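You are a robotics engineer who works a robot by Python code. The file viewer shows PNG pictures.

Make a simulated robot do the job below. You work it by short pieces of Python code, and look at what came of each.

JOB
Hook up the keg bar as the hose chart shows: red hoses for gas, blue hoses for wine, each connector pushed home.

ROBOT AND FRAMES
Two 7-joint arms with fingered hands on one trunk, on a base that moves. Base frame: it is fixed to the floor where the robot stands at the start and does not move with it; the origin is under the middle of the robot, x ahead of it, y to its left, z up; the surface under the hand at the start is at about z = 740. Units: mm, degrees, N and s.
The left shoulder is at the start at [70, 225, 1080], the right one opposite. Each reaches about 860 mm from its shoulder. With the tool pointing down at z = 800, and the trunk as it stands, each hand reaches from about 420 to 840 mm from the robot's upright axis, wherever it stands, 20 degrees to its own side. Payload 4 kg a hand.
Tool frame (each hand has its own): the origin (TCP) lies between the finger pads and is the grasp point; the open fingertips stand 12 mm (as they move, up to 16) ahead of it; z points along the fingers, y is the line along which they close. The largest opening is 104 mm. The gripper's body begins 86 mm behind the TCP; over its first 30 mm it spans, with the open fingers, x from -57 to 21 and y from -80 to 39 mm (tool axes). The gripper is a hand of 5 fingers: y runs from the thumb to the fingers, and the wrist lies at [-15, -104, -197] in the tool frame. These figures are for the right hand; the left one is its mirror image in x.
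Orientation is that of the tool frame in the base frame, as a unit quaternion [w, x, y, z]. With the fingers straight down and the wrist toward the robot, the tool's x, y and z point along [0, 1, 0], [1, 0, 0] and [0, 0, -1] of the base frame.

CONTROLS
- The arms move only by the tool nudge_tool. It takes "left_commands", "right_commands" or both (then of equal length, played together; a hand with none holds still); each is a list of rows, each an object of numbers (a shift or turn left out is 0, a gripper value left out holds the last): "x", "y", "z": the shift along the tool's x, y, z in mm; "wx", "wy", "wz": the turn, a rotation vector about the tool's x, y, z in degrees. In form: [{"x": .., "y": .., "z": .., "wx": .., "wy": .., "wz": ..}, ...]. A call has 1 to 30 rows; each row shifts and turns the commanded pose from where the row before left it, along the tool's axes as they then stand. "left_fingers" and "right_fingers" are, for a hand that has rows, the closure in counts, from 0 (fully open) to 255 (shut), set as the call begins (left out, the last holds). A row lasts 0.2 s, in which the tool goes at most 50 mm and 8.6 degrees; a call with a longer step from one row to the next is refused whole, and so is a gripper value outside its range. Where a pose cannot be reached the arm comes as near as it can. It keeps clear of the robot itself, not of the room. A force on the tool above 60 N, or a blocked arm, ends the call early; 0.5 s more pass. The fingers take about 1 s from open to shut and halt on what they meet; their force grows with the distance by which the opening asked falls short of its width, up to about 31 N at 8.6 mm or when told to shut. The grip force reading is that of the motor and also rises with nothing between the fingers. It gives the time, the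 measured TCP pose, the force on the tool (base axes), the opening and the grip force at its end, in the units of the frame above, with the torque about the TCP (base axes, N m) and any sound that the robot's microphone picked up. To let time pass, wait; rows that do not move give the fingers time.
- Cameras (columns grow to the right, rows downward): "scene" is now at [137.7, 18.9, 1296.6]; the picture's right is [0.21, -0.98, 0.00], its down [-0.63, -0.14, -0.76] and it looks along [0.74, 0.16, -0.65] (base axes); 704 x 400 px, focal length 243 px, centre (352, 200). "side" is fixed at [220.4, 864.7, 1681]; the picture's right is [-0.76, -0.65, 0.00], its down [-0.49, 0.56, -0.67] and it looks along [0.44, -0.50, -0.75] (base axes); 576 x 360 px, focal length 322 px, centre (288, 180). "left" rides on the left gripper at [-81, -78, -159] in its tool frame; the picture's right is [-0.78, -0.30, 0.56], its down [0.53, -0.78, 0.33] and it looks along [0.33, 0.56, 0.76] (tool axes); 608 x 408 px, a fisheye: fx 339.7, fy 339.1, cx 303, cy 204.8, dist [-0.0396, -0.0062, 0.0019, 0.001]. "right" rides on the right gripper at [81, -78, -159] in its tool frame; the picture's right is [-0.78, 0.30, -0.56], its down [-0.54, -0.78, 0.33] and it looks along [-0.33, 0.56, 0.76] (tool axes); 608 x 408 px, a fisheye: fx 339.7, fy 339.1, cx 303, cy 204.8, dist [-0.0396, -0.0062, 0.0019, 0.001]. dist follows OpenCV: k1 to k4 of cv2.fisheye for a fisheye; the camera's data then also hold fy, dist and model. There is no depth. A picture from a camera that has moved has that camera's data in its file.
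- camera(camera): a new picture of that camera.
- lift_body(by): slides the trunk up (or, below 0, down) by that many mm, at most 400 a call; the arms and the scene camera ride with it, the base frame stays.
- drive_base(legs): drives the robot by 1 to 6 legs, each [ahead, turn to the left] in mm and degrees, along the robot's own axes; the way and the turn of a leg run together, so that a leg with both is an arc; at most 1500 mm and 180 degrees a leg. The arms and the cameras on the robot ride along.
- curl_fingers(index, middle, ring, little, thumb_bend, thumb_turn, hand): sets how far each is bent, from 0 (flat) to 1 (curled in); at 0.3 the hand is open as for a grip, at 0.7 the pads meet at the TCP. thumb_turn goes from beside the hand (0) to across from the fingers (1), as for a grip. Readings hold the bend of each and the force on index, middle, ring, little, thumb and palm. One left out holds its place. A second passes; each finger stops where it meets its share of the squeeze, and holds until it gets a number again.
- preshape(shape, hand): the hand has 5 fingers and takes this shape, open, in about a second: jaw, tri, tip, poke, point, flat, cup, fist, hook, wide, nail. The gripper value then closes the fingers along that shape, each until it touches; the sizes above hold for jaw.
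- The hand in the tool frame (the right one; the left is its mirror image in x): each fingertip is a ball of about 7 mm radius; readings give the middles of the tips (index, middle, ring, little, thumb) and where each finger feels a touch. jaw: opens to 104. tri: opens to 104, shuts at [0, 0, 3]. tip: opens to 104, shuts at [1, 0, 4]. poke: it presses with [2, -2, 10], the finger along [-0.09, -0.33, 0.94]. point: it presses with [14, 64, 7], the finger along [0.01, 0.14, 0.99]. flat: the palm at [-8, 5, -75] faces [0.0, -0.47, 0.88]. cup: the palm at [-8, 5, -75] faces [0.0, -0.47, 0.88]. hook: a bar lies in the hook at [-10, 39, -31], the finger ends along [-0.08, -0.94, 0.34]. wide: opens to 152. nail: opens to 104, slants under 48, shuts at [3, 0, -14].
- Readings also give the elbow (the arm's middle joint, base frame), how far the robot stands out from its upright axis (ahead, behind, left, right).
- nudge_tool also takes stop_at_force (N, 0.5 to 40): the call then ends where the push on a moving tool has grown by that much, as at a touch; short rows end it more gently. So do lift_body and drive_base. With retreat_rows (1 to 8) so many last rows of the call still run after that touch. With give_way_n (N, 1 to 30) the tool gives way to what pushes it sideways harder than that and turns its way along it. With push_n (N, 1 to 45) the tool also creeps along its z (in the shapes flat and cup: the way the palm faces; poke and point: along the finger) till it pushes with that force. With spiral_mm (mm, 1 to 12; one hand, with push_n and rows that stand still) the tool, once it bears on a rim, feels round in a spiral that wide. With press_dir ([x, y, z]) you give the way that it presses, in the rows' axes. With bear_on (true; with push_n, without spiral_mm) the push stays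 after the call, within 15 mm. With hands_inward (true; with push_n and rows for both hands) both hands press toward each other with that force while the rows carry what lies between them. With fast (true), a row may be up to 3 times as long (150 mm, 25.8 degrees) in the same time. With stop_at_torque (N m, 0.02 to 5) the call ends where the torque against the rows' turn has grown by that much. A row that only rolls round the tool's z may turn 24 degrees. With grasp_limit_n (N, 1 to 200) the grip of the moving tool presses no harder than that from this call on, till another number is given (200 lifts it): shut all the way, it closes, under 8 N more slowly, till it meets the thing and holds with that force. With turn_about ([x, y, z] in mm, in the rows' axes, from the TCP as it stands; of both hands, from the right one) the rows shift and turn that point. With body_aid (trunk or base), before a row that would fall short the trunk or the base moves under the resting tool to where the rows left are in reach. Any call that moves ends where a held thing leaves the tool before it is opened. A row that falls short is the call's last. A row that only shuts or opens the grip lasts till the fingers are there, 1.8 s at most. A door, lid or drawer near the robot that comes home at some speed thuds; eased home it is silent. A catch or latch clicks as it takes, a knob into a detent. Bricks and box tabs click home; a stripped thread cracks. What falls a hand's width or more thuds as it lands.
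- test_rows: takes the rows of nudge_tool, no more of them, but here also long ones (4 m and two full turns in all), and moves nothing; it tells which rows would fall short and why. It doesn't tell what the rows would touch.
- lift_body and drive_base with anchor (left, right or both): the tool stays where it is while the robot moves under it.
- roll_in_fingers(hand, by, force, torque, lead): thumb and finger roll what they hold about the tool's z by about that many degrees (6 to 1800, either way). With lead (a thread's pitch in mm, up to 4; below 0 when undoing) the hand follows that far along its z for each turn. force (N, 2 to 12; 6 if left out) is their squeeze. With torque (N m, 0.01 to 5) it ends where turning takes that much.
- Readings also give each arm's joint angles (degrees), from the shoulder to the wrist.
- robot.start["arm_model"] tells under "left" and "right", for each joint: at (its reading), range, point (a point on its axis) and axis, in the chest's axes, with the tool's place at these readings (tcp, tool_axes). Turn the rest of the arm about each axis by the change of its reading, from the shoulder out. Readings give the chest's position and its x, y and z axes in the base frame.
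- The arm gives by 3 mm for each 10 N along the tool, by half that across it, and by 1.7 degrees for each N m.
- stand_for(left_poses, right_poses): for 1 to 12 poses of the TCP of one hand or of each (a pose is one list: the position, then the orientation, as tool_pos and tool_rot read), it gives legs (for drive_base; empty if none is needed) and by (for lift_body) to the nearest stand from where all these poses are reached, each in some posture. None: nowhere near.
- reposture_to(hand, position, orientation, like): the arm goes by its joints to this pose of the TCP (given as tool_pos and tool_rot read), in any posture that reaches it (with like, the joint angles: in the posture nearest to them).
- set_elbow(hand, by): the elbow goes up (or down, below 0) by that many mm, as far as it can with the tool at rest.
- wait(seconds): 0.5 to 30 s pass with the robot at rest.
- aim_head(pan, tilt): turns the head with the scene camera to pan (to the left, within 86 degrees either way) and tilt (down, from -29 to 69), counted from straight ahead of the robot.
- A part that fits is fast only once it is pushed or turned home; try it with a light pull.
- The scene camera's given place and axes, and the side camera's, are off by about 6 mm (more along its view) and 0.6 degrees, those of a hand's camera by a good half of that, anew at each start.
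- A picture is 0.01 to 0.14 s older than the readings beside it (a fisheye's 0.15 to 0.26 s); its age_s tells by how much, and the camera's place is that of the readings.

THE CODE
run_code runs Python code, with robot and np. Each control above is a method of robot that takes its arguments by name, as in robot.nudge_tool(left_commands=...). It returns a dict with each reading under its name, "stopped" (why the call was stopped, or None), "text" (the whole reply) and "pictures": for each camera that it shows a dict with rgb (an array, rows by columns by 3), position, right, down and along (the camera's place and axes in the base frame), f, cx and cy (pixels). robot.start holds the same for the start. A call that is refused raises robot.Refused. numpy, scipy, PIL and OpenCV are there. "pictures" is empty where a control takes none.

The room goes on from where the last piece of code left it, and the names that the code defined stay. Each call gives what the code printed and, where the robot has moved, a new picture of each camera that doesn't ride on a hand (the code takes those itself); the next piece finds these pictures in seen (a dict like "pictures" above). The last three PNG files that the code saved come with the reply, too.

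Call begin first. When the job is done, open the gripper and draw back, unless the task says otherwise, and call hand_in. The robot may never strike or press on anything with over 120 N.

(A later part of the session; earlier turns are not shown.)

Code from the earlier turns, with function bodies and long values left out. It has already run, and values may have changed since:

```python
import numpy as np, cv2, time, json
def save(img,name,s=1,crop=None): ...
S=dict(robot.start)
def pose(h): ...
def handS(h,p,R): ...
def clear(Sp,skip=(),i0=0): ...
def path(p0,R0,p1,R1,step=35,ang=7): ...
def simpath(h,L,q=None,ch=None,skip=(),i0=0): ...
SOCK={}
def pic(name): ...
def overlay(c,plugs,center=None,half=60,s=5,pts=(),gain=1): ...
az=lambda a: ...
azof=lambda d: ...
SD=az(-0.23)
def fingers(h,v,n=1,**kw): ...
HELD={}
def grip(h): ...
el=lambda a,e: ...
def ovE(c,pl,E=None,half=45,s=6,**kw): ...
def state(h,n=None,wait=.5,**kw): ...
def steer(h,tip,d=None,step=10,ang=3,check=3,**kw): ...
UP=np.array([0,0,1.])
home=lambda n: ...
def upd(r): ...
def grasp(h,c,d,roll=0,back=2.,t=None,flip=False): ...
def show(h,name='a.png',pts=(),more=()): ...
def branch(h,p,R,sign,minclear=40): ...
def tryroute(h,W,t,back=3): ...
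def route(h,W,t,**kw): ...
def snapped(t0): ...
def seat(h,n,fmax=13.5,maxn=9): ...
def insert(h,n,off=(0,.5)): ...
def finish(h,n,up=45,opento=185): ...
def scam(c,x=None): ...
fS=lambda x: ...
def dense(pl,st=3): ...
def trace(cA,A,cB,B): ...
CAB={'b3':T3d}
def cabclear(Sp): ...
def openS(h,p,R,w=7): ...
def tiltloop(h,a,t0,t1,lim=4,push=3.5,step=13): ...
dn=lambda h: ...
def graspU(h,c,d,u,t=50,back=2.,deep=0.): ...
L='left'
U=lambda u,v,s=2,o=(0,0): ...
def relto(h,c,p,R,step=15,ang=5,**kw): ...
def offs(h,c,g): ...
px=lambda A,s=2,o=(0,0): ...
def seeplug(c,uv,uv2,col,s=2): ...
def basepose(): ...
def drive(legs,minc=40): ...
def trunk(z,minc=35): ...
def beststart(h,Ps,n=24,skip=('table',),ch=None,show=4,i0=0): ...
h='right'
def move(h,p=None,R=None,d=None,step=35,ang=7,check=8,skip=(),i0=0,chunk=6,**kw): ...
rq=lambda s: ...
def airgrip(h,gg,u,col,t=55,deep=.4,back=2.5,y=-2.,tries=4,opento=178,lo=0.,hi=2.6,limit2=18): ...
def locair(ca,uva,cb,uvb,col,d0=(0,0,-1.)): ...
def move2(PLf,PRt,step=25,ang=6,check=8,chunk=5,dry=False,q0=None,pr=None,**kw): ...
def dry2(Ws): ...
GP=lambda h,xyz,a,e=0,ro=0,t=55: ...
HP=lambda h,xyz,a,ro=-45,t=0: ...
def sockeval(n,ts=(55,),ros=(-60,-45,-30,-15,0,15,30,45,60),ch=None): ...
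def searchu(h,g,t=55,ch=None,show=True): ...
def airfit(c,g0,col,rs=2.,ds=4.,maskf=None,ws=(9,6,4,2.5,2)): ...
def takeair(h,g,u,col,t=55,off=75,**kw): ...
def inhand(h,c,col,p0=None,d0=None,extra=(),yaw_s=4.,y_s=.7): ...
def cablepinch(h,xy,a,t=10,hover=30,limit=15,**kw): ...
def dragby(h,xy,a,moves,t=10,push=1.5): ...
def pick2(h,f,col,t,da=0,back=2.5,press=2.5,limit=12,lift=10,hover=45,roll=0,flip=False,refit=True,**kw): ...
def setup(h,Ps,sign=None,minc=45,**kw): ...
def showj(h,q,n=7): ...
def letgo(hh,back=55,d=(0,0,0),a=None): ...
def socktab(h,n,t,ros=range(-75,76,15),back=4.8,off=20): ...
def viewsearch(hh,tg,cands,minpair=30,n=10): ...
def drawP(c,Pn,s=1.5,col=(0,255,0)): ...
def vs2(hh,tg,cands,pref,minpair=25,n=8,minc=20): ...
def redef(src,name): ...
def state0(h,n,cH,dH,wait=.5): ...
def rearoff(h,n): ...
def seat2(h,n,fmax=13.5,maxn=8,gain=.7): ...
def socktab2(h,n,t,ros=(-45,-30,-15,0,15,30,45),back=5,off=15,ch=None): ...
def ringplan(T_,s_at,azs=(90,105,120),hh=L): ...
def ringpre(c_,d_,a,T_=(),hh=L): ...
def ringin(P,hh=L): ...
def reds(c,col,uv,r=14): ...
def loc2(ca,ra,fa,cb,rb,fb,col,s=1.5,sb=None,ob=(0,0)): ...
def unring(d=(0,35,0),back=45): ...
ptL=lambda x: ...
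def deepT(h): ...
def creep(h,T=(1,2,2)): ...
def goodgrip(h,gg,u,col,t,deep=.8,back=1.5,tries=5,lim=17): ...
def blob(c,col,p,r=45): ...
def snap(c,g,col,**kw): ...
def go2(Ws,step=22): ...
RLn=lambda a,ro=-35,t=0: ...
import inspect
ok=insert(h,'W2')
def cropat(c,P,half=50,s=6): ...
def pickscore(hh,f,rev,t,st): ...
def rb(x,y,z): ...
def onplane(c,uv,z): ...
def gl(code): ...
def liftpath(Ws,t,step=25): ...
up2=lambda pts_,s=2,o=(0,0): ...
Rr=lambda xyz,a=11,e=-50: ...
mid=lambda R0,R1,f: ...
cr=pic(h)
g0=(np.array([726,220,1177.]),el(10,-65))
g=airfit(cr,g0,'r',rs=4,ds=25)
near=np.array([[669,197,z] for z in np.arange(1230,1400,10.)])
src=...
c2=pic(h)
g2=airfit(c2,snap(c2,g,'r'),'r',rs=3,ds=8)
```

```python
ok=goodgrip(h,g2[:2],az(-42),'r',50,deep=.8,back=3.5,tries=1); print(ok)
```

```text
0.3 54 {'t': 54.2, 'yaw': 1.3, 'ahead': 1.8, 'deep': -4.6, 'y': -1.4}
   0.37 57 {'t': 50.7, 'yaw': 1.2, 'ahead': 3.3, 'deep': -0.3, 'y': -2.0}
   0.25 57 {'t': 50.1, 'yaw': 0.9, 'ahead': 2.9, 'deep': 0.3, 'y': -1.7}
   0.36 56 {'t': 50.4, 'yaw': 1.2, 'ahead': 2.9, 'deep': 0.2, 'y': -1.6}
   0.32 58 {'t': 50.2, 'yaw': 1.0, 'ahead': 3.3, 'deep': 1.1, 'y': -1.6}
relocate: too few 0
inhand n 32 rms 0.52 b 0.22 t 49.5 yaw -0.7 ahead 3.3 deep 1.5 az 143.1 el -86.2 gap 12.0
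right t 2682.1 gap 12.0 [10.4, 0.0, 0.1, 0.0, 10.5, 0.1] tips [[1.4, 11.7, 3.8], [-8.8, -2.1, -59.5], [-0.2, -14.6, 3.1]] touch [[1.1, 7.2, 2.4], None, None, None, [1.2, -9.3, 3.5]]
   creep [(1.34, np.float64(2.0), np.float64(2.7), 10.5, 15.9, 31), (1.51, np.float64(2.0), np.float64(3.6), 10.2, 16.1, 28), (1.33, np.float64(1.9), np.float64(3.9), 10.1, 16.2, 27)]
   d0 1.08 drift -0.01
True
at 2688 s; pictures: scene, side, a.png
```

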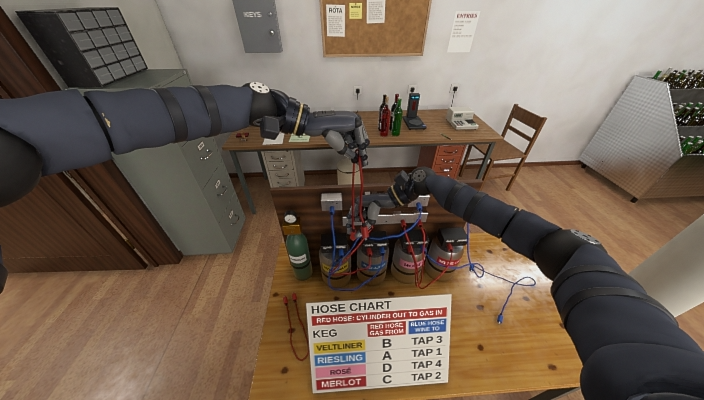

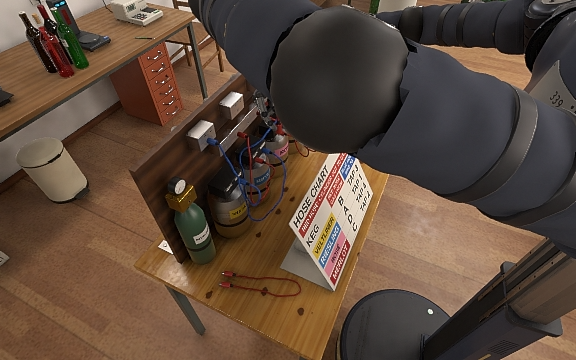

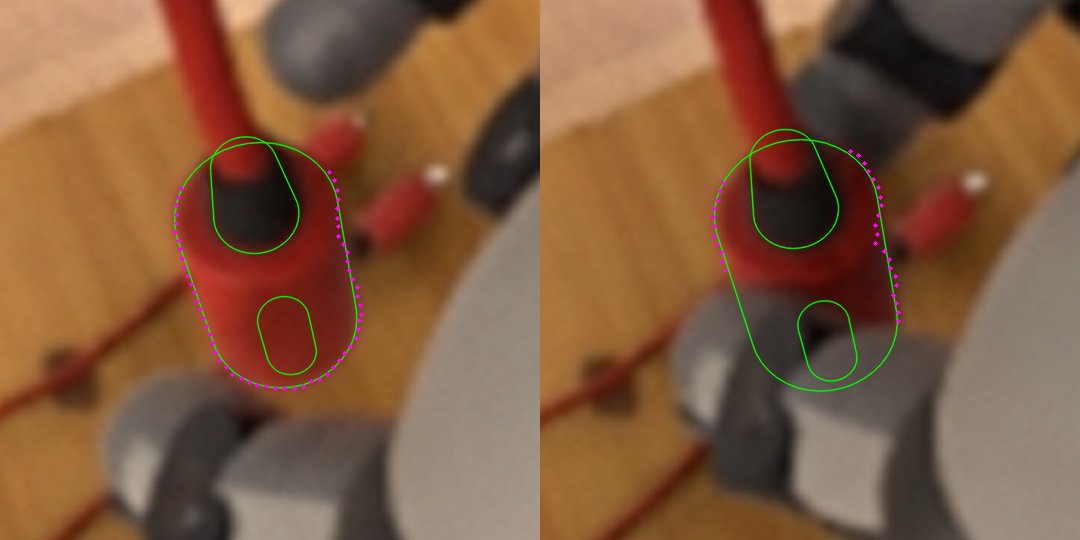

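```python
H=HELD[h]; gg=(H['p'].copy(),H['dw'].copy()); fingers(h,178,5); upd(robot.wait(seconds=5))
ok=goodgrip(h,gg,az(-42),'r',50,deep=.55,back=3.5,tries=1); print(ok)
```

```text
0.4 58 {'t': 50.2, 'yaw': -0.4, 'ahead': 3.6, 'deep': 0.9, 'y': -1.4}
relocate: too few 0
inhand n 29 rms 0.51 b -0.02 t 49.4 yaw -1.3 ahead 3.3 deep 1.9 az 152.8 el -86.1 gap 10.1
right t 2699.2 gap 10.1 [10.7, 0.0, 0.0, 0.0, 10.7, 0.1] tips [[1.0, 9.9, 4.5], [-8.9, -2.8, -58.5], [0.1, -14.9, 3.3]] touch [[-0.2, 6.2, 4.0], None, None, None, [0.4, -9.5, 3.4]]
   creep [(1.49, np.float64(1.8), np.float64(3.1), 9.6, 15.7, 29), (1.52, np.float64(1.8), np.float64(3.3), 9.6, 15.7, 29), (1.55, np.float64(1.8), np.float64(3.1), 9.6, 15.7, 29)]
   d0 1.48 drift 0.06
True
at 2705 s; pictures: scene, side, a.png
```

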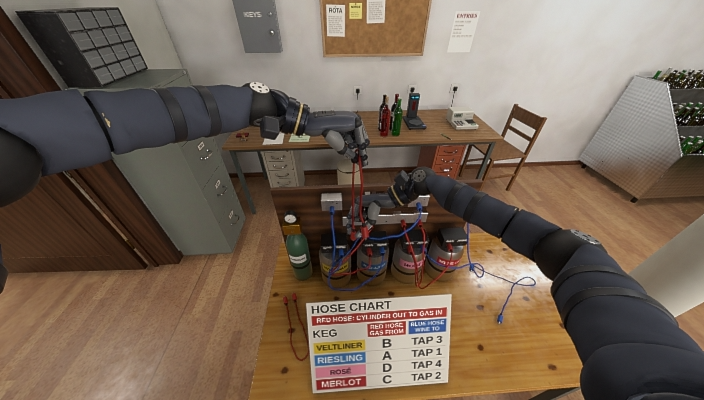

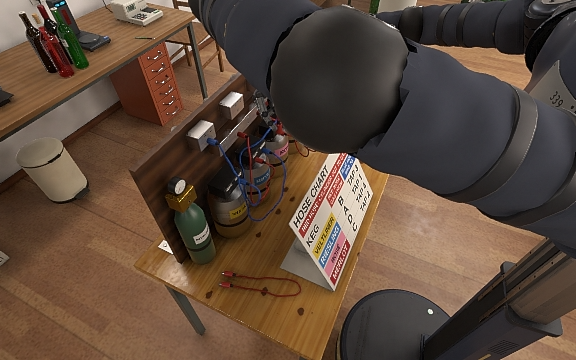

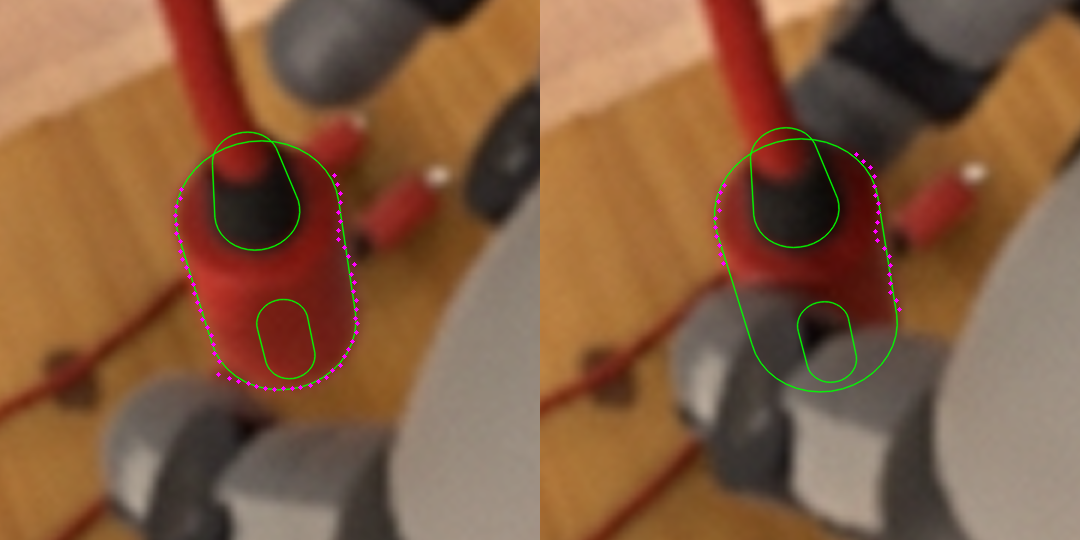

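```python
H=HELD[h]; gg=(H['p'].copy(),H['dw'].copy()); fingers(h,178,5); upd(robot.wait(seconds=5))
ok=goodgrip(h,gg,az(-42),'r',50,deep=.25,back=3.5,tries=1); print(ok)
```

```text
0.28 58 {'t': 50.1, 'yaw': 0.2, 'ahead': 2.9, 'deep': 1.1, 'y': -1.6}
   0.31 57 {'t': 50.4, 'yaw': 0.6, 'ahead': 2.7, 'deep': 0.9, 'y': -1.9}
   0.35 57 {'t': 50.2, 'yaw': 0.5, 'ahead': 3.5, 'deep': 0.3, 'y': -2.2}
relocate: too few 0
inhand n 27 rms 0.47 b 0.26 t 49.6 yaw 0.1 ahead 4.8 deep 1.0 az 132.4 el -86.0 gap 12.6
right t 2719.6 gap 12.6 [10.6, 0.1, 0.0, 0.1, 10.6, 0.0] tips [[1.0, 9.8, 3.7], [-7.8, -2.2, -59.5], [2.5, -13.2, 3.1]] touch [[1.2, 6.2, 3.6], None, None, None, [1.4, -8.8, 3.3]]
   refused -0.37
False
at 2720 s; pictures: scene, side, a.png
```

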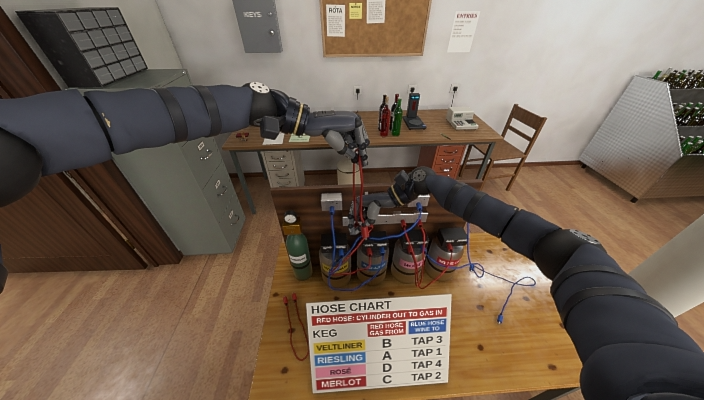

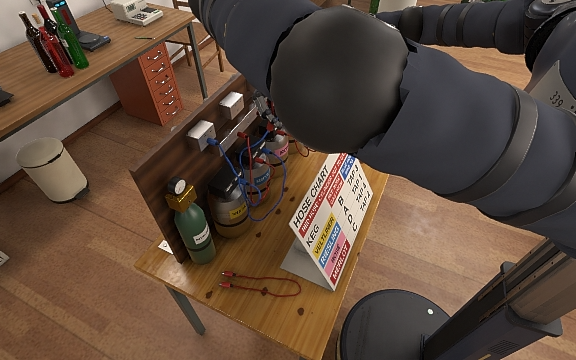

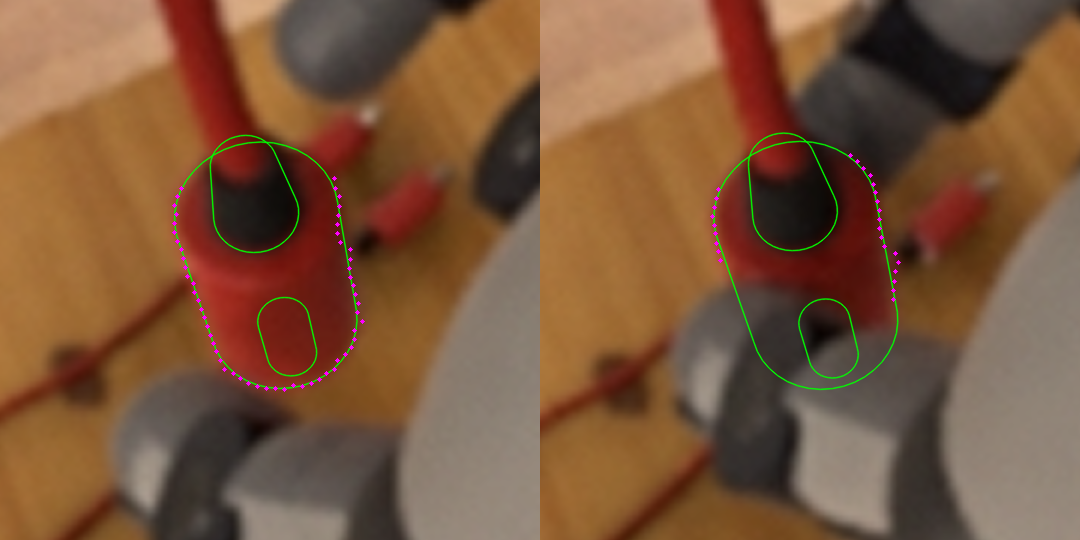

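```python
print(S[h+'_finger forces']); fingers(h,255,2,grasp_limit_n=17); o=creep(h); grip(h)
```

```text
[0.0, 0.1, 0.0, 0.1, 0.1, 0.0]
   creep [(3.16, np.float64(2.3), np.float64(2.7), 0.0, 0.1, 1), (3.16, np.float64(1.1), np.float64(2.2), 0.0, 0.0, 0), (3.16, np.float64(2.4), np.float64(2.8), 0.0, 0.1, 0)]
right t 2727.4 gap 0.0 [0.1, 0.0, 0.0, 0.0, 0.1, 0.1] tips [[4.0, -6.9, -0.1], [-7.7, -0.8, -58.9], [-5.7, 2.6, 0.9]] touch [[1.2, 6.2, 3.6], None, None, None, [1.4, -8.8, 3.3]]
at 2727 s; pictures: scene, side
```

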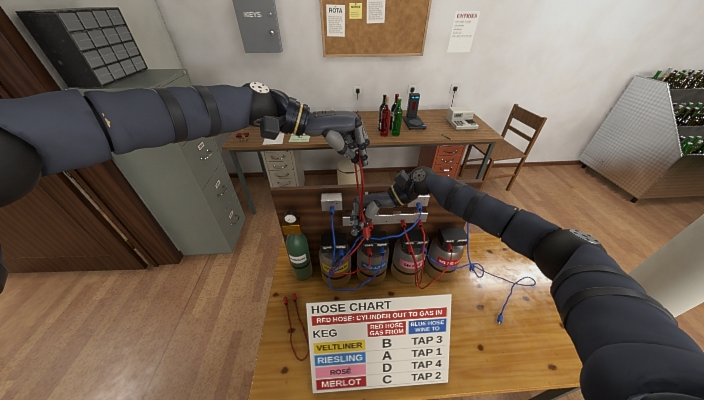

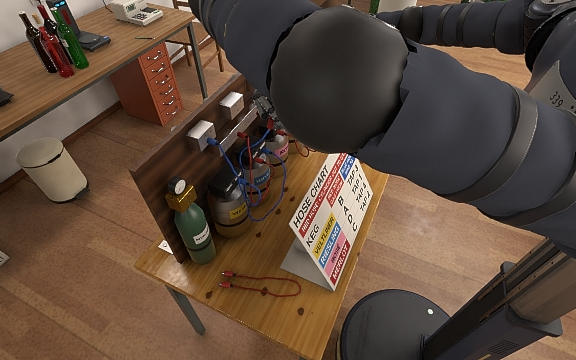

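```python
def regrip(h,g,u,col,t,deeps=(.8,.6,.9,.7),back=3.2,lim=16,wait=10):
    for dp in deeps:
        fingers(h,178,5); upd(robot.wait(seconds=wait)); c2=pic(h); g2=airfit(c2,snap(c2,g,col),col,rs=3,ds=8); print('try',dp,g2[0],round(g2[2],2),len(g2[3]))
        if g2[2]>.7 or len(g2[3])<25: save(ovE(c2,g2[:2],g2[3],half=70,s=4),'a.png'); raise Exception('fit doubtful')
        g=g2[:2]
        if goodgrip(h,g,u,col,t,deep=dp,back=back,tries=1,lim=lim): return True
    return False
print(regrip(h,g2[:2],az(-42),'r',50))
```

```text
try 0.8 [ 726.4  222.4 1178.4] 0.42 56
   0.65 56 {'t': 50.2, 'yaw': 3.6, 'ahead': 4.9, 'deep': 1.8, 'y': -3.9}
   0.36 55 {'t': 50.8, 'yaw': 2.0, 'ahead': 3.8, 'deep': 0.0, 'y': -0.9}
   0.33 53 {'t': 51.5, 'yaw': 1.9, 'ahead': 1.6, 'deep': -1.3, 'y': 0.0}
   0.36 57 {'t': 50.2, 'yaw': 2.3, 'ahead': 4.3, 'deep': 2.0, 'y': -3.5}
   0.29 57 {'t': 50.4, 'yaw': 1.5, 'ahead': 3.8, 'deep': 0.9, 'y': -2.4}
relocate: too few 0
inhand n 26 rms 0.50 b 0.02 t 49.3 yaw -0.6 ahead 3.3 deep 1.1 az 142.7 el -86.4 gap 9.9
right t 2749.2 gap 9.9 [10.9, 0.0, 0.0, 0.0, 11.0, 0.0] tips [[0.6, 12.9, 3.8], [-7.9, -2.9, -58.7], [-0.5, -12.1, 3.4]] touch [[0.3, 7.7, 3.2], None, None, None, [0.8, -7.3, 2.9]]
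   refused 1.09
try 0.6 [ 727.5  223.1 1178.9] 0.22 56
   0.65 54 {'t': 50.7, 'yaw': 2.9, 'ahead': 4.8, 'deep': 1.7, 'y': -4.0}
   0.29 55 {'t': 51.1, 'yaw': 2.0, 'ahead': 1.9, 'deep': -0.7, 'y': 1.2}
   0.29 58 {'t': 51.0, 'yaw': 1.8, 'ahead': 2.8, 'deep': 1.6, 'y': -3.4}
   0.35 57 {'t': 50.8, 'yaw': 1.4, 'ahead': 2.6, 'deep': 0.2, 'y': -1.5}
relocate: too few 0
inhand n 32 rms 0.44 b 0.21 t 47.8 yaw -1.5 ahead 3.4 deep 0.7 az 167.1 el -87.6 gap 7.6
right t 2770.7 gap 7.6 [11.9, 0.0, 0.0, 0.1, 11.9, 0.0] tips [[1.4, 11.9, 4.2], [-9.1, -1.6, -58.1], [0.2, -13.6, 3.2]] touch [[-0.5, 7.2, 4.6], None, None, None, [1.4, -8.2, 4.8]]
   creep [(0.1, np.float64(0.7), np.float64(2.7), 7.6, 11.9, 32), (0.13, np.float64(0.7), np.float64(3.3), 7.6, 11.9, 31), (0.13, np.float64(0.7), np.float64(2.6), 7.6, 12.0, 31)]
   d0 0.15 drift 0.03
try 0.9 [ 726.5  219.2 1176.8] 0.39 57
   0.37 58 {'t': 50.4, 'yaw': 0.6, 'ahead': 2.9, 'deep': 0.1, 'y': -1.6}
   0.34 57 {'t': 50.3, 'yaw': 0.8, 'ahead': 3.0, 'deep': 0.2, 'y': -1.6}
   0.35 57 {'t': 50.1, 'yaw': 0.6, 'ahead': 3.6, 'deep': 1.2, 'y': -2.0}
relocate: too few 0
inhand n 29 rms 0.50 b -0.05 t 47.9 yaw -1.6 ahead 3.5 deep 2.4 az 167.3 el -87.5 gap 11.1
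right t 2793.9 gap 11.1 [10.7, 0.0, 0.0, 0.0, 10.6, 0.0] tips [[2.0, 9.6, 4.4], [-8.2, -2.1, -59.4], [0.8, -14.1, 1.9]] touch [[1.0, 5.9, 2.3], None, None, None, [1.5, -9.2, 1.7]]
   refused 1.33
try 0.7 [ 725.9  219.9 1177.1] 0.42 58
   0.38 58 {'t': 50.0, 'yaw': 0.1, 'ahead': 3.6, 'deep': 1.2, 'y': -1.9}
   0.42 57 {'t': 50.1, 'yaw': 0.1, 'ahead': 3.6, 'deep': 1.2, 'y': -1.9}
   0.31 58 {'t': 50.3, 'yaw': 0.4, 'ahead': 3.3, 'deep': 1.0, 'y': -2.0}
relocate: too few 0
inhand n 30 rms 0.39 b -0.08 t 48.4 yaw -1.1 ahead 3.6 deep 2.0 az 153.7 el -87.1 gap 10.2
right t 2812.5 gap 10.2 [11.3, 0.0, 0.1, 0.0, 11.5, 0.1] tips [[0.8, 9.2, 4.0], [-9.1, -2.6, -58.8], [0.7, -15.3, 2.6]] touch [[0.4, 5.4, 4.1], None, None, None, [0.9, -9.6, 2.9]]
   creep [(1.15, np.float64(2.8), np.float64(3.5), 8.9, 14.5, 30), (-0.19, np.float64(2.1), np.float64(3.6), 9.3, 14.3, 28), (-0.12, np.float64(2.2), np.float64(4.0), 9.3, 14.3, 26)]
   d0 1.44 drift -1.27
False
at 2818 s; pictures: scene, side, a.png
```

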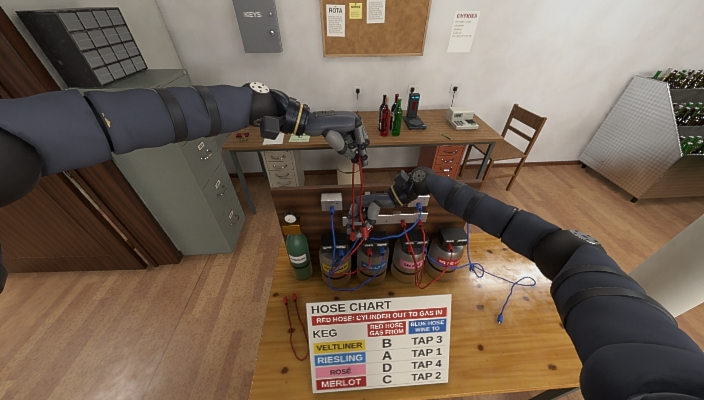

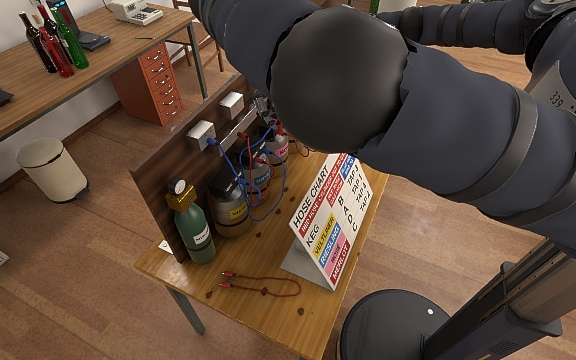

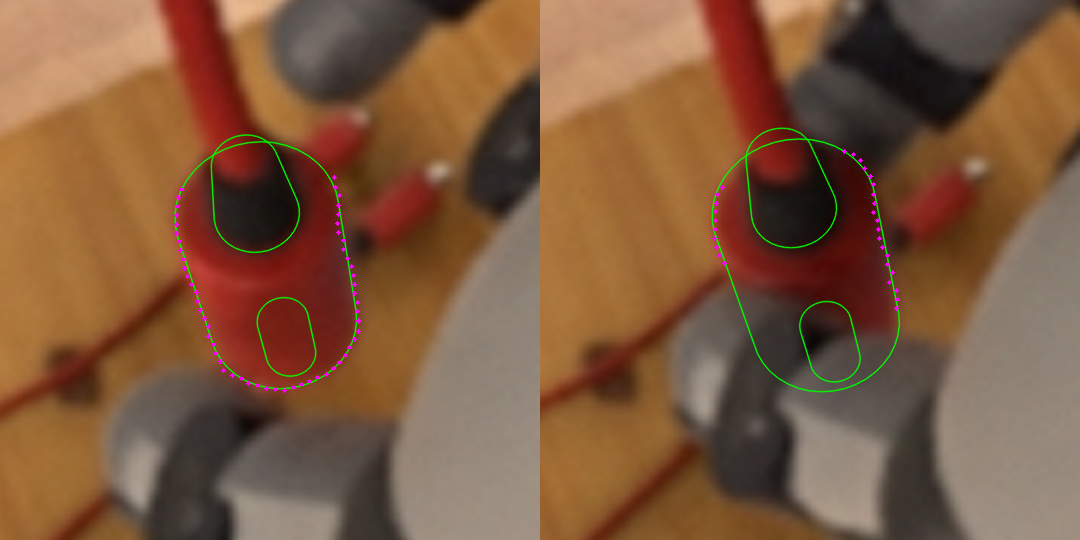

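```python
src=inspect.getsource(airgrip).replace("S[h+'_finger_gap']>8. and","S[h+'_finger_gap']>6.5 and"); redef(src,'airgrip')
src=inspect.getsource(goodgrip).replace("if not(-1.5<dp<2.2)","if not(-.6<dp<1.7)"); redef(src,'goodgrip')
H=HELD[h]; print(regrip(h,(H['p'].copy(),H['dw'].copy()),az(-42),'r',50,deeps=(.4,.3,.5,.3),wait=7))
```

```text
try 0.4 [ 725.9  219.3 1177.9] 0.34 56
   0.29 55 {'t': 50.7, 'yaw': 1.4, 'ahead': 2.5, 'deep': 1.3, 'y': -2.5}
   0.36 57 {'t': 50.3, 'yaw': 1.0, 'ahead': 1.7, 'deep': 0.4, 'y': -2.0}
relocate: too few 0
inhand n 31 rms 0.47 b 0.33 t 50.8 yaw 2.0 ahead 3.7 deep 0.4 az 113.5 el -84.3 gap 10.6
right t 2832.5 gap 10.6 [10.9, 0.0, 0.1, 0.1, 10.9, 0.1] tips [[2.4, 11.9, 3.2], [-7.0, -1.7, -58.8], [0.0, -14.4, 2.9]] touch [[0.9, 5.6, 4.3], None, None, None, [1.1, -9.3, 3.5]]
   creep [(-2.07, np.float64(0.5), np.float64(4.4), 9.9, 15.6, 26), (-3.12, np.float64(0.7), np.float64(3.0), 9.7, 14.9, 29), (-2.3, np.float64(0.6), np.float64(3.6), 10.3, 15.3, 29)]
   d0 -0.49 drift -0.23
try 0.3 [ 726.1  219.9 1178.2] 0.46 57
   0.33 58 {'t': 50.2, 'yaw': -0.1, 'ahead': 1.8, 'deep': 0.3, 'y': -2.0}
relocate: too few 0
inhand n 30 rms 0.28 b 0.06 t 48.7 yaw 0.1 ahead 2.7 deep 0.3 az 128.7 el -87.0 gap 9.5
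right t 2851.2 gap 9.5 [11.2, 0.0, 0.0, 0.0, 11.2, 0.0] tips [[0.8, 11.2, 3.9], [-7.7, -3.4, -57.7], [-0.6, -13.9, 2.9]] touch [[0.9, 6.9, 4.0], None, None, None, [0.8, -8.7, 2.8]]
   creep [(-0.05, np.float64(1.3), np.float64(1.4), 8.6, 8.1, 31), (2.32, np.float64(2.8), np.float64(1.5), 8.9, 10.5, 18), (2.92, np.float64(4.4), np.float64(2.1), 0.0, 0.1, 1)]
   d0 0.20 drift 2.97
try 0.5 [ 726.9  222.6 1179.6] 0.32 55
   1.49 68 {'t': 42.3, 'yaw': -14.1, 'ahead': 1.2, 'deep': 0.6, 'y': -2.4}
Traceback (most recent call last):
  File "code412", line 3, in <module>
    H=HELD[h]; print(regrip(h,(H['p'].copy(),H['dw'].copy()),az(-42),'r',50,deeps=(.4,.3,.5,.3),wait=7))
                     ~~~~~~^^^^^^^^^^^^^^^^^^^^^^^^^^^^^^^^^^^^^^^^^^^^^^^^^^^^^^^^^^^^^^^^^^^^^^^^^^^^
  File "code411", line 6, in regrip
    if goodgrip(h,g,u,col,t,deep=dp,back=back,tries=1,lim=lim): return True
       ~~~~~~~~^^^^^^^^^^^^^^^^^^^^^^^^^^^^^^^^^^^^^^^^^^^^^^^
Exception: fit doubtful
at 2868 s; pictures: scene, side, a.png
```

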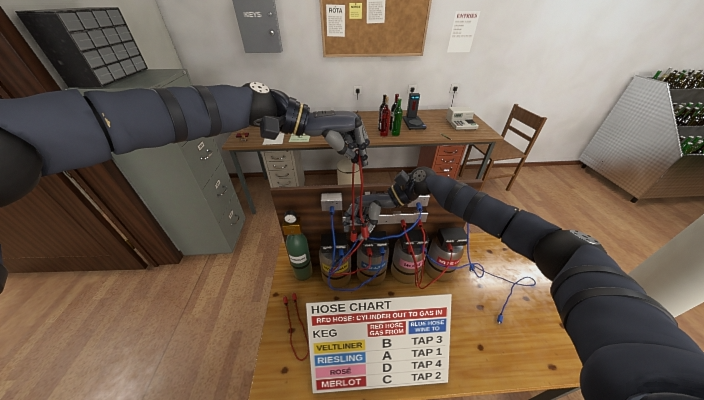

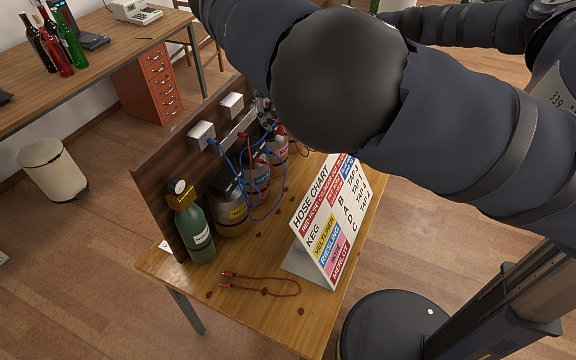

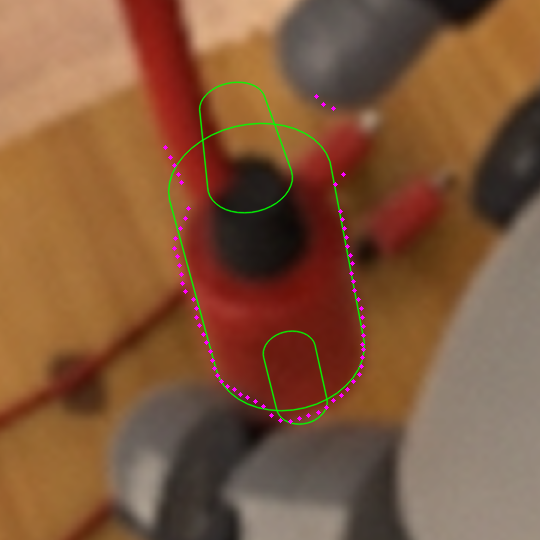

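```python
src=inspect.getsource(goodgrip).replace("if abs(dr)<.3 and abs(o[-1][0]-d0)<.8 and","if all(-.2<x[1]<1.7 for x in o) and abs(o[-1][1]-o[0][1])<.6 and"); redef(src,'goodgrip')
print(regrip(h,(np.array([726,219.5,1177.5]),el(120,-87)),az(-42),'r',50,deeps=(.45,.55,.4,.5),wait=15,back=3.5))
```

```text
try 0.45 [ 726.2  220.1 1177.8] 0.33 57
   0.29 57 {'t': 50.6, 'yaw': 1.1, 'ahead': 2.2, 'deep': 0.3, 'y': -1.8}
relocate: too few 0
inhand n 31 rms 0.57 b 0.06 t 49.9 yaw -0.7 ahead 2.9 deep 0.4 az 143.0 el -85.8 gap 11.6
right t 2891.2 gap 11.6 [10.7, 0.0, 0.1, 0.0, 10.7, 0.0] tips [[1.3, 13.0, 3.2], [-8.3, -1.5, -58.6], [-0.4, -11.8, 2.7]] touch [[-0.3, 9.3, 2.9], None, None, None, [1.1, -6.7, 3.4]]
   creep [(-0.98, np.float64(0.8), np.float64(4.2), 11.2, 14.4, 27), (-1.25, np.float64(1.3), np.float64(4.2), 11.1, 14.0, 29), (-1.9, np.float64(0.6), np.float64(3.9), 11.1, 13.9, 31)]
   d0 0.09 drift -0.92
True
at 2897 s; pictures: scene, side, a.png
```

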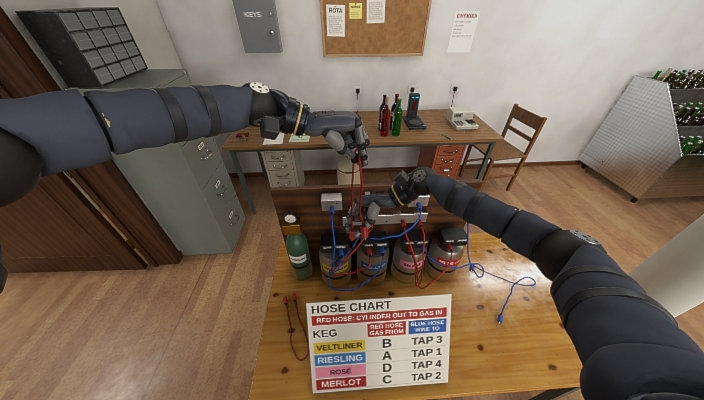

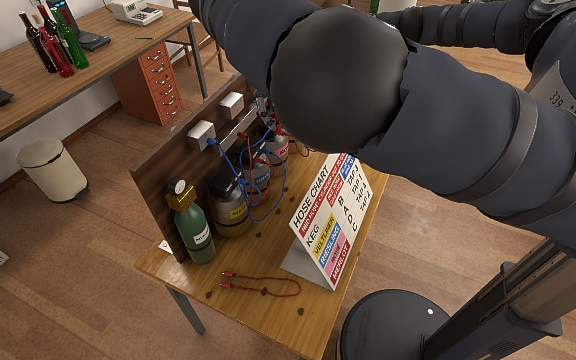

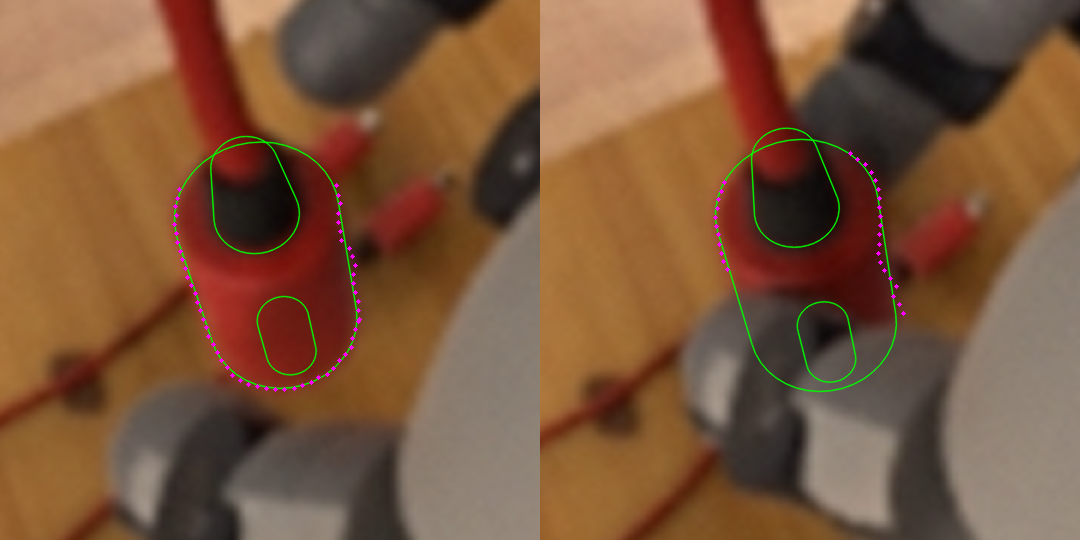

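```python
print(CAB['b1'][::6].round()[:14])
RP=lambda xyz,a,e,ro,t=50:grasp(h,xyz,el(a,e),ro,t=t,back=3)
Ws=[(HP(L,(722,215,1360),15,-32,-5),(np.array([745,190,1165.]),graspU(h,(0,0,0),el(0,-70),az(-38)+[0,0,.3],t=50)[1])),
    (HP(L,(735,225,1290),25,-35,0),RP((790,140,1140),0,-42,33)),
    (HP(L,(745,215,1215),30,-35,0),RP((835,100,1095),0,-15,30)),
    (HP(L,(765,200,1170),30,-35,0),RP((862,86,1054),0,1,28))]
dry2(Ws)
for a_,b_ in Ws: print(cabclear(handS(h,*b_)))
```

```text
[[ 876.  -18. 1115.]
 [ 829.    6. 1100.]
 [ 815.   47. 1075.]
 [ 825.   73. 1044.]
 [ 833.  110. 1025.]
 [ 851.  143. 1006.]
 [ 870.  178.  996.]
 [ 871.  204.  963.]
 [ 839.  235.  945.]
 [ 827.  264.  916.]
 [ 775.  289.  923.]
 [ 752.  277.  964.]
 [ 791.  262.  968.]]
True (98.5, 'taps', 7, 'right') pair 57 {'left': 32, 'right': 46} {'left': [109, 20, -115, 81, 4, 31, 102], 'right': [61, 45, -67, 81, 112, -51, -27]} dist 198
True (88.7, 'taps', 7, 'right') pair 32 {'left': 32, 'right': 34} {'left': [99, 26, -111, 91, 2, 8, 93], 'right': [78, 29, -82, 65, 91, -81, -74]} dist 175
True (57.8, 'taps', 7, 'right') pair 33 {'left': 37, 'right': 39} {'left': [86, 24, -106, 88, -2, 1, 88], 'right': [71, 41, -85, 81, 68, -53, -66]} dist 184
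True (26.1, 'plugs', 2, 'right') pair 50 {'left': 42, 'right': 61} {'left': [78, 19, -103, 78, -4, 4, 85], 'right': [62, 43, -85, 81, 44, -34, -54]} dist 185
{'b3': (257, 17), 'r3': (246, 13), 'b1': (150, 13), 'r4': (211, 7), 'r2': (164, 7), 'b2': (113, 2)}
{'b3': (266, 1), 'r3': (206, 1), 'b1': (101, 1), 'r4': (158, 1), 'r2': (127, 0), 'b2': (90, 7)}
{'b3': (216, 1), 'r3': (138, 1), 'b1': (44, 1), 'r4': (90, 1), 'r2': (69, 0), 'b2': (110, 7)}
{'b3': (188, 18), 'r3': (105, 1), 'b1': (15, 11), 'r4': (50, 1), 'r2': (36, 2), 'b2': (79, 3)}
at 2897 s; pictures: none, as the robot has not moved
```

```python
src=inspect.getsource(go2).replace("abs(deepT(h))>2.5","abs(H['deep'])>3"); redef(src,'go2')
go2(Ws); H=state(h,'B'); show(h,pts=[SOCK['B']]); save(np.hstack([H['cam']['rgb'],pic(L)['rgb']]),'b.png')
```

```text
L [ 721.  215. 1362.] [109, 21, -115, 81, 4, 31, 102] 0.0 R [ 745.  189. 1165.] [61, 46, -67, 81, 113, -51, -28] 11.1
relocate: too few 0
inhand n 31 rms 0.20 b 0.48 t 52.8 yaw -0.5 ahead 3.9 deep 0.5 az 4.9 el -72.5 gap 11.1
   deepT -2.06 [ 0.4 -0.2  0.5] 14.0
L [ 735.  225. 1288.] [99, 25, -111, 91, 2, 9, 93] 0.0 R [ 787.  142. 1146.] [78, 29, -82, 66, 91, -81, -73] 11.1
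inhand n 30 rms 0.31 b 0.54 t 53.7 yaw 2.9 ahead 2.7 deep 0.6 az -0.3 el -46.7 gap 11.1
   deepT -0.98 [-0.5  0.1 -0.5] 14.5
L [ 746.  216. 1216.] [86, 24, -106, 88, -1, 1, 87] 0.0 R [ 829.  101. 1097.] [70, 42, -85, 82, 69, -52, -66] 11.2
inhand n 28 rms 0.20 b 0.18 t 52.7 yaw 0.8 ahead 3.1 deep 0.1 az -0.4 el -17.6 gap 11.2
   deepT -1.64 [-0.5  0.   1.4] 14.6
L [ 766.  199. 1168.] [78, 18, -102, 78, -3, 4, 84] 0.0 R [ 857.   86. 1056.] [61, 43, -84, 81, 44, -35, -54] 11.2
inhand n 28 rms 0.16 b 0.17 t 55.5 yaw 1.3 ahead 3.1 deep 0.1 az -1.8 el -4.3 gap 11.2
   deepT -0.68 [ 1.4 -0.1  0. ] 14.8
inhand n 26 rms 0.19 b 0.32 t 56.7 yaw 1.6 ahead 3.8 deep 0.3 az -2.0 el -5.6 gap 11.2
   tip-sock: along -20.8 left 1.4 up 13.9 reloc [0.1 0.1 0.7] ['OUT'] F [0.1 1.3 0.6] ff 14.9
at 2909 s; pictures: scene, side, a.png, b.png
```

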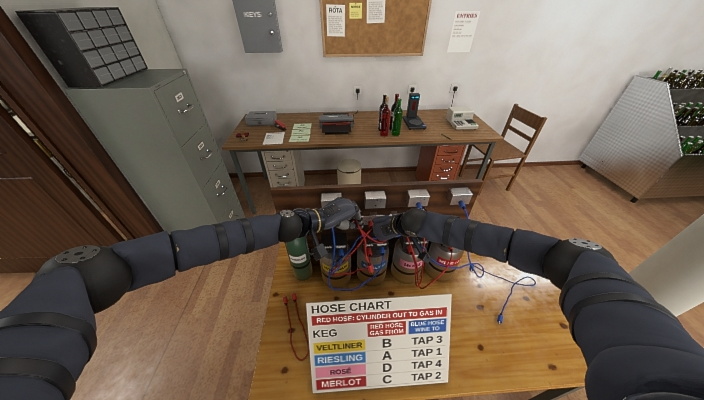

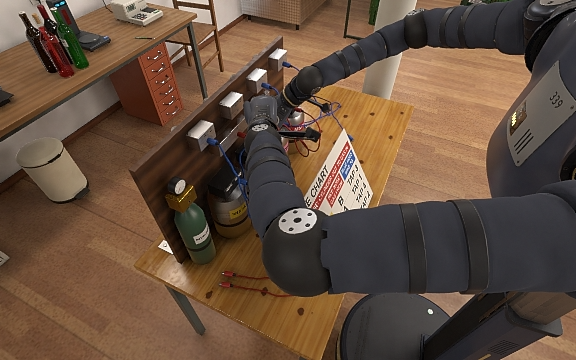

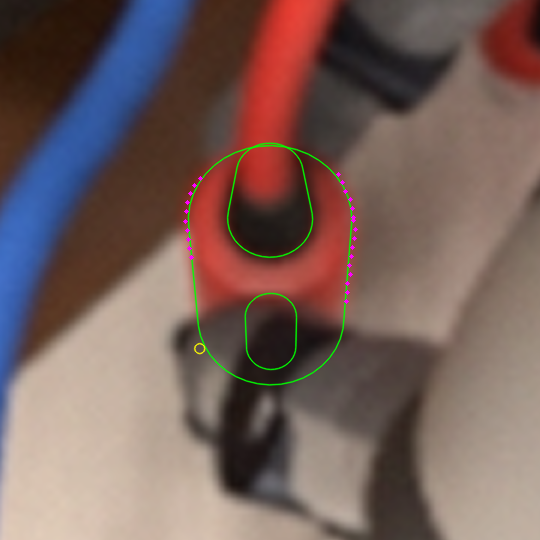

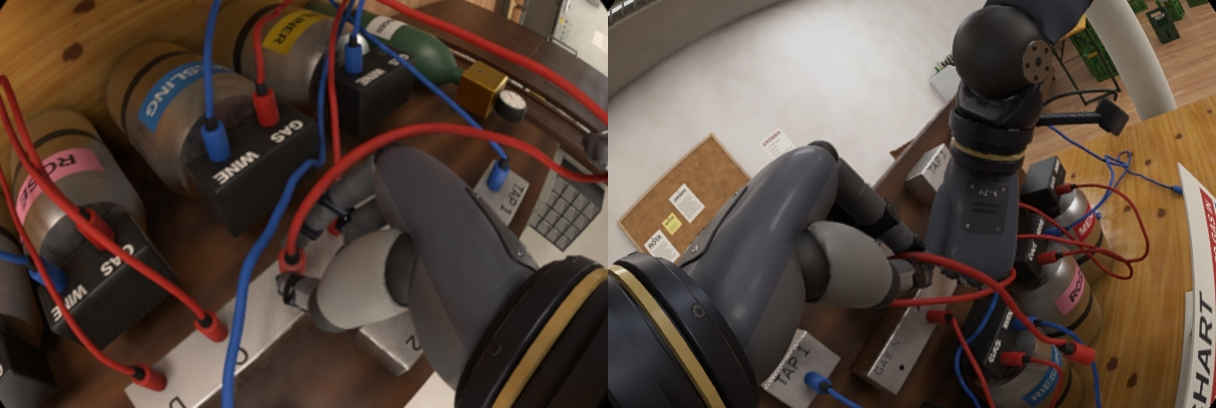

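```python
p_,R_=pose(L); r=move(L,p_+[8,-8,-22],R_,step=10,stop_at_force=3); H=state(h,'B')
steer(h,SOCK['B']-13*SD+UP*2,el(-.23,1),check=2); H=state(h,'B'); c=H['cam']
save(np.hstack([overlay(c,[home(n)],half=30,s=6) for n in ('C','D','W2','G2')]),'b.png'); show(h,pts=[SOCK['B']])
tp,R=c['tool']; print(clear(handS(h,tp+SD*((SOCK['B']-H['tip'])@SD+9),R),i0=2))
```

```text
inhand n 26 rms 0.29 b 0.20 t 60.8 yaw 2.5 ahead 3.2 deep 0.9 az -3.2 el -9.7 gap 11.2
   tip-sock: along -21.5 left 1.0 up 12.7 reloc [0.2 0.  0.5] ['OUT'] F [0.6 0.3 0. ] ff 15.0
inhand n 28 rms 0.47 b -0.73 t 65.5 yaw -1.6 ahead 3.9 deep 1.2 az -6.1 el -1.5 gap 11.2
   tip-sock: along -13.1 left -1.8 up 2.3 reloc [-0.4  0.3  2.3] ['OUT'] F [0.  0.4 0.8] ff 15.2
(10.9, 'plugs', 3)
at 2916 s; pictures: scene, side, b.png, a.png
```

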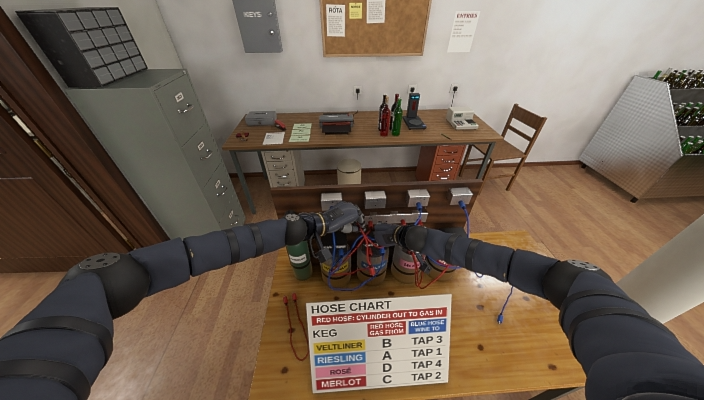

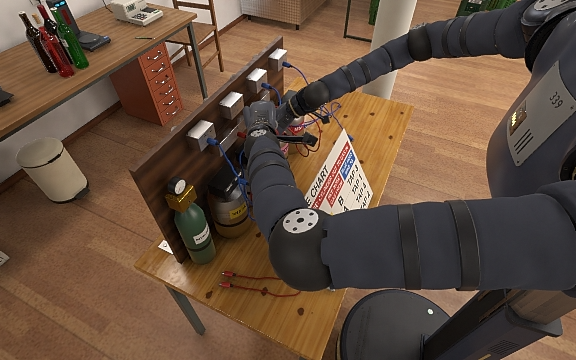

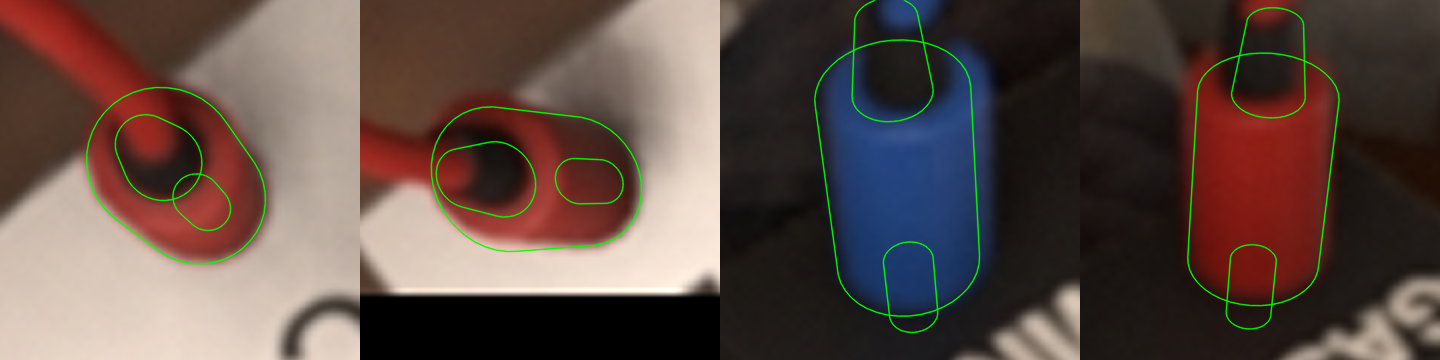

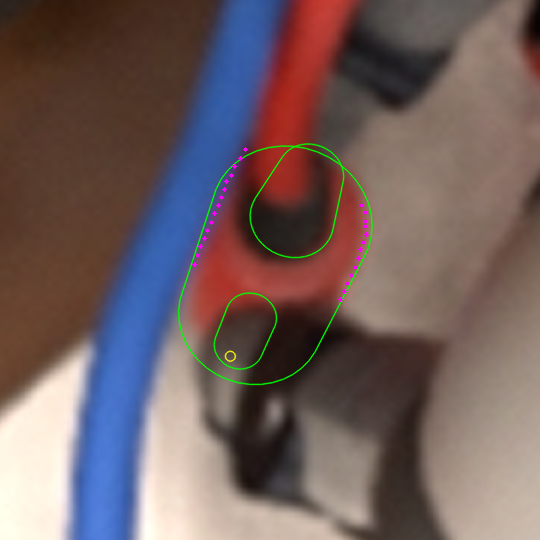

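```python
OUTOK=False
P=RP((850,88,1062),0,0,15,t=52); print(simpath(h,path(*pose(h),*P),i0=2)); move(h,*P,step=10,ang=3,i0=2,check=3)
HELD[h]['d']=np.array([-np.cos(np.radians(56)),0,np.sin(np.radians(56))])
for i in range(2): H=state(h,'B')
show(h,pts=[SOCK['B']]); c=H['cam']; save(drawP(c,[SOCK[k] for k in ('B','IN','T2','G1','OUT')]),'b.png')
```

```text
{'ok': True, 'clear': (24.5, 'plugs', 2), 'self': 198, 'pair': 47, 'margin': 60, 'q': array([ 61.7,  48.4, -87.4,  83.8,  52.6, -20.3, -54.3])}
inhand n 27 rms 0.21 b 0.21 t 63.3 yaw 0.9 ahead 3.7 deep 1.2 az -1.8 el -10.8 gap 11.2
   tip-sock: along -32.6 left 2.5 up 20.9 reloc [ 0.6 -1.3  1.5] ['B'] F [-0.1 -0.2 -0.2] ff 15.0
inhand n 26 rms 0.22 b 0.20 t 63.5 yaw 2.1 ahead 3.3 deep 1.2 az -0.7 el -11.2 gap 11.2
   tip-sock: along -33.0 left 3.2 up 20.8 reloc [ 0.6 -1.1  1.5] ['B'] F [-1.2 -0.5 -0.4] ff 15.0
at 2922 s; pictures: scene, side, a.png, b.png
```

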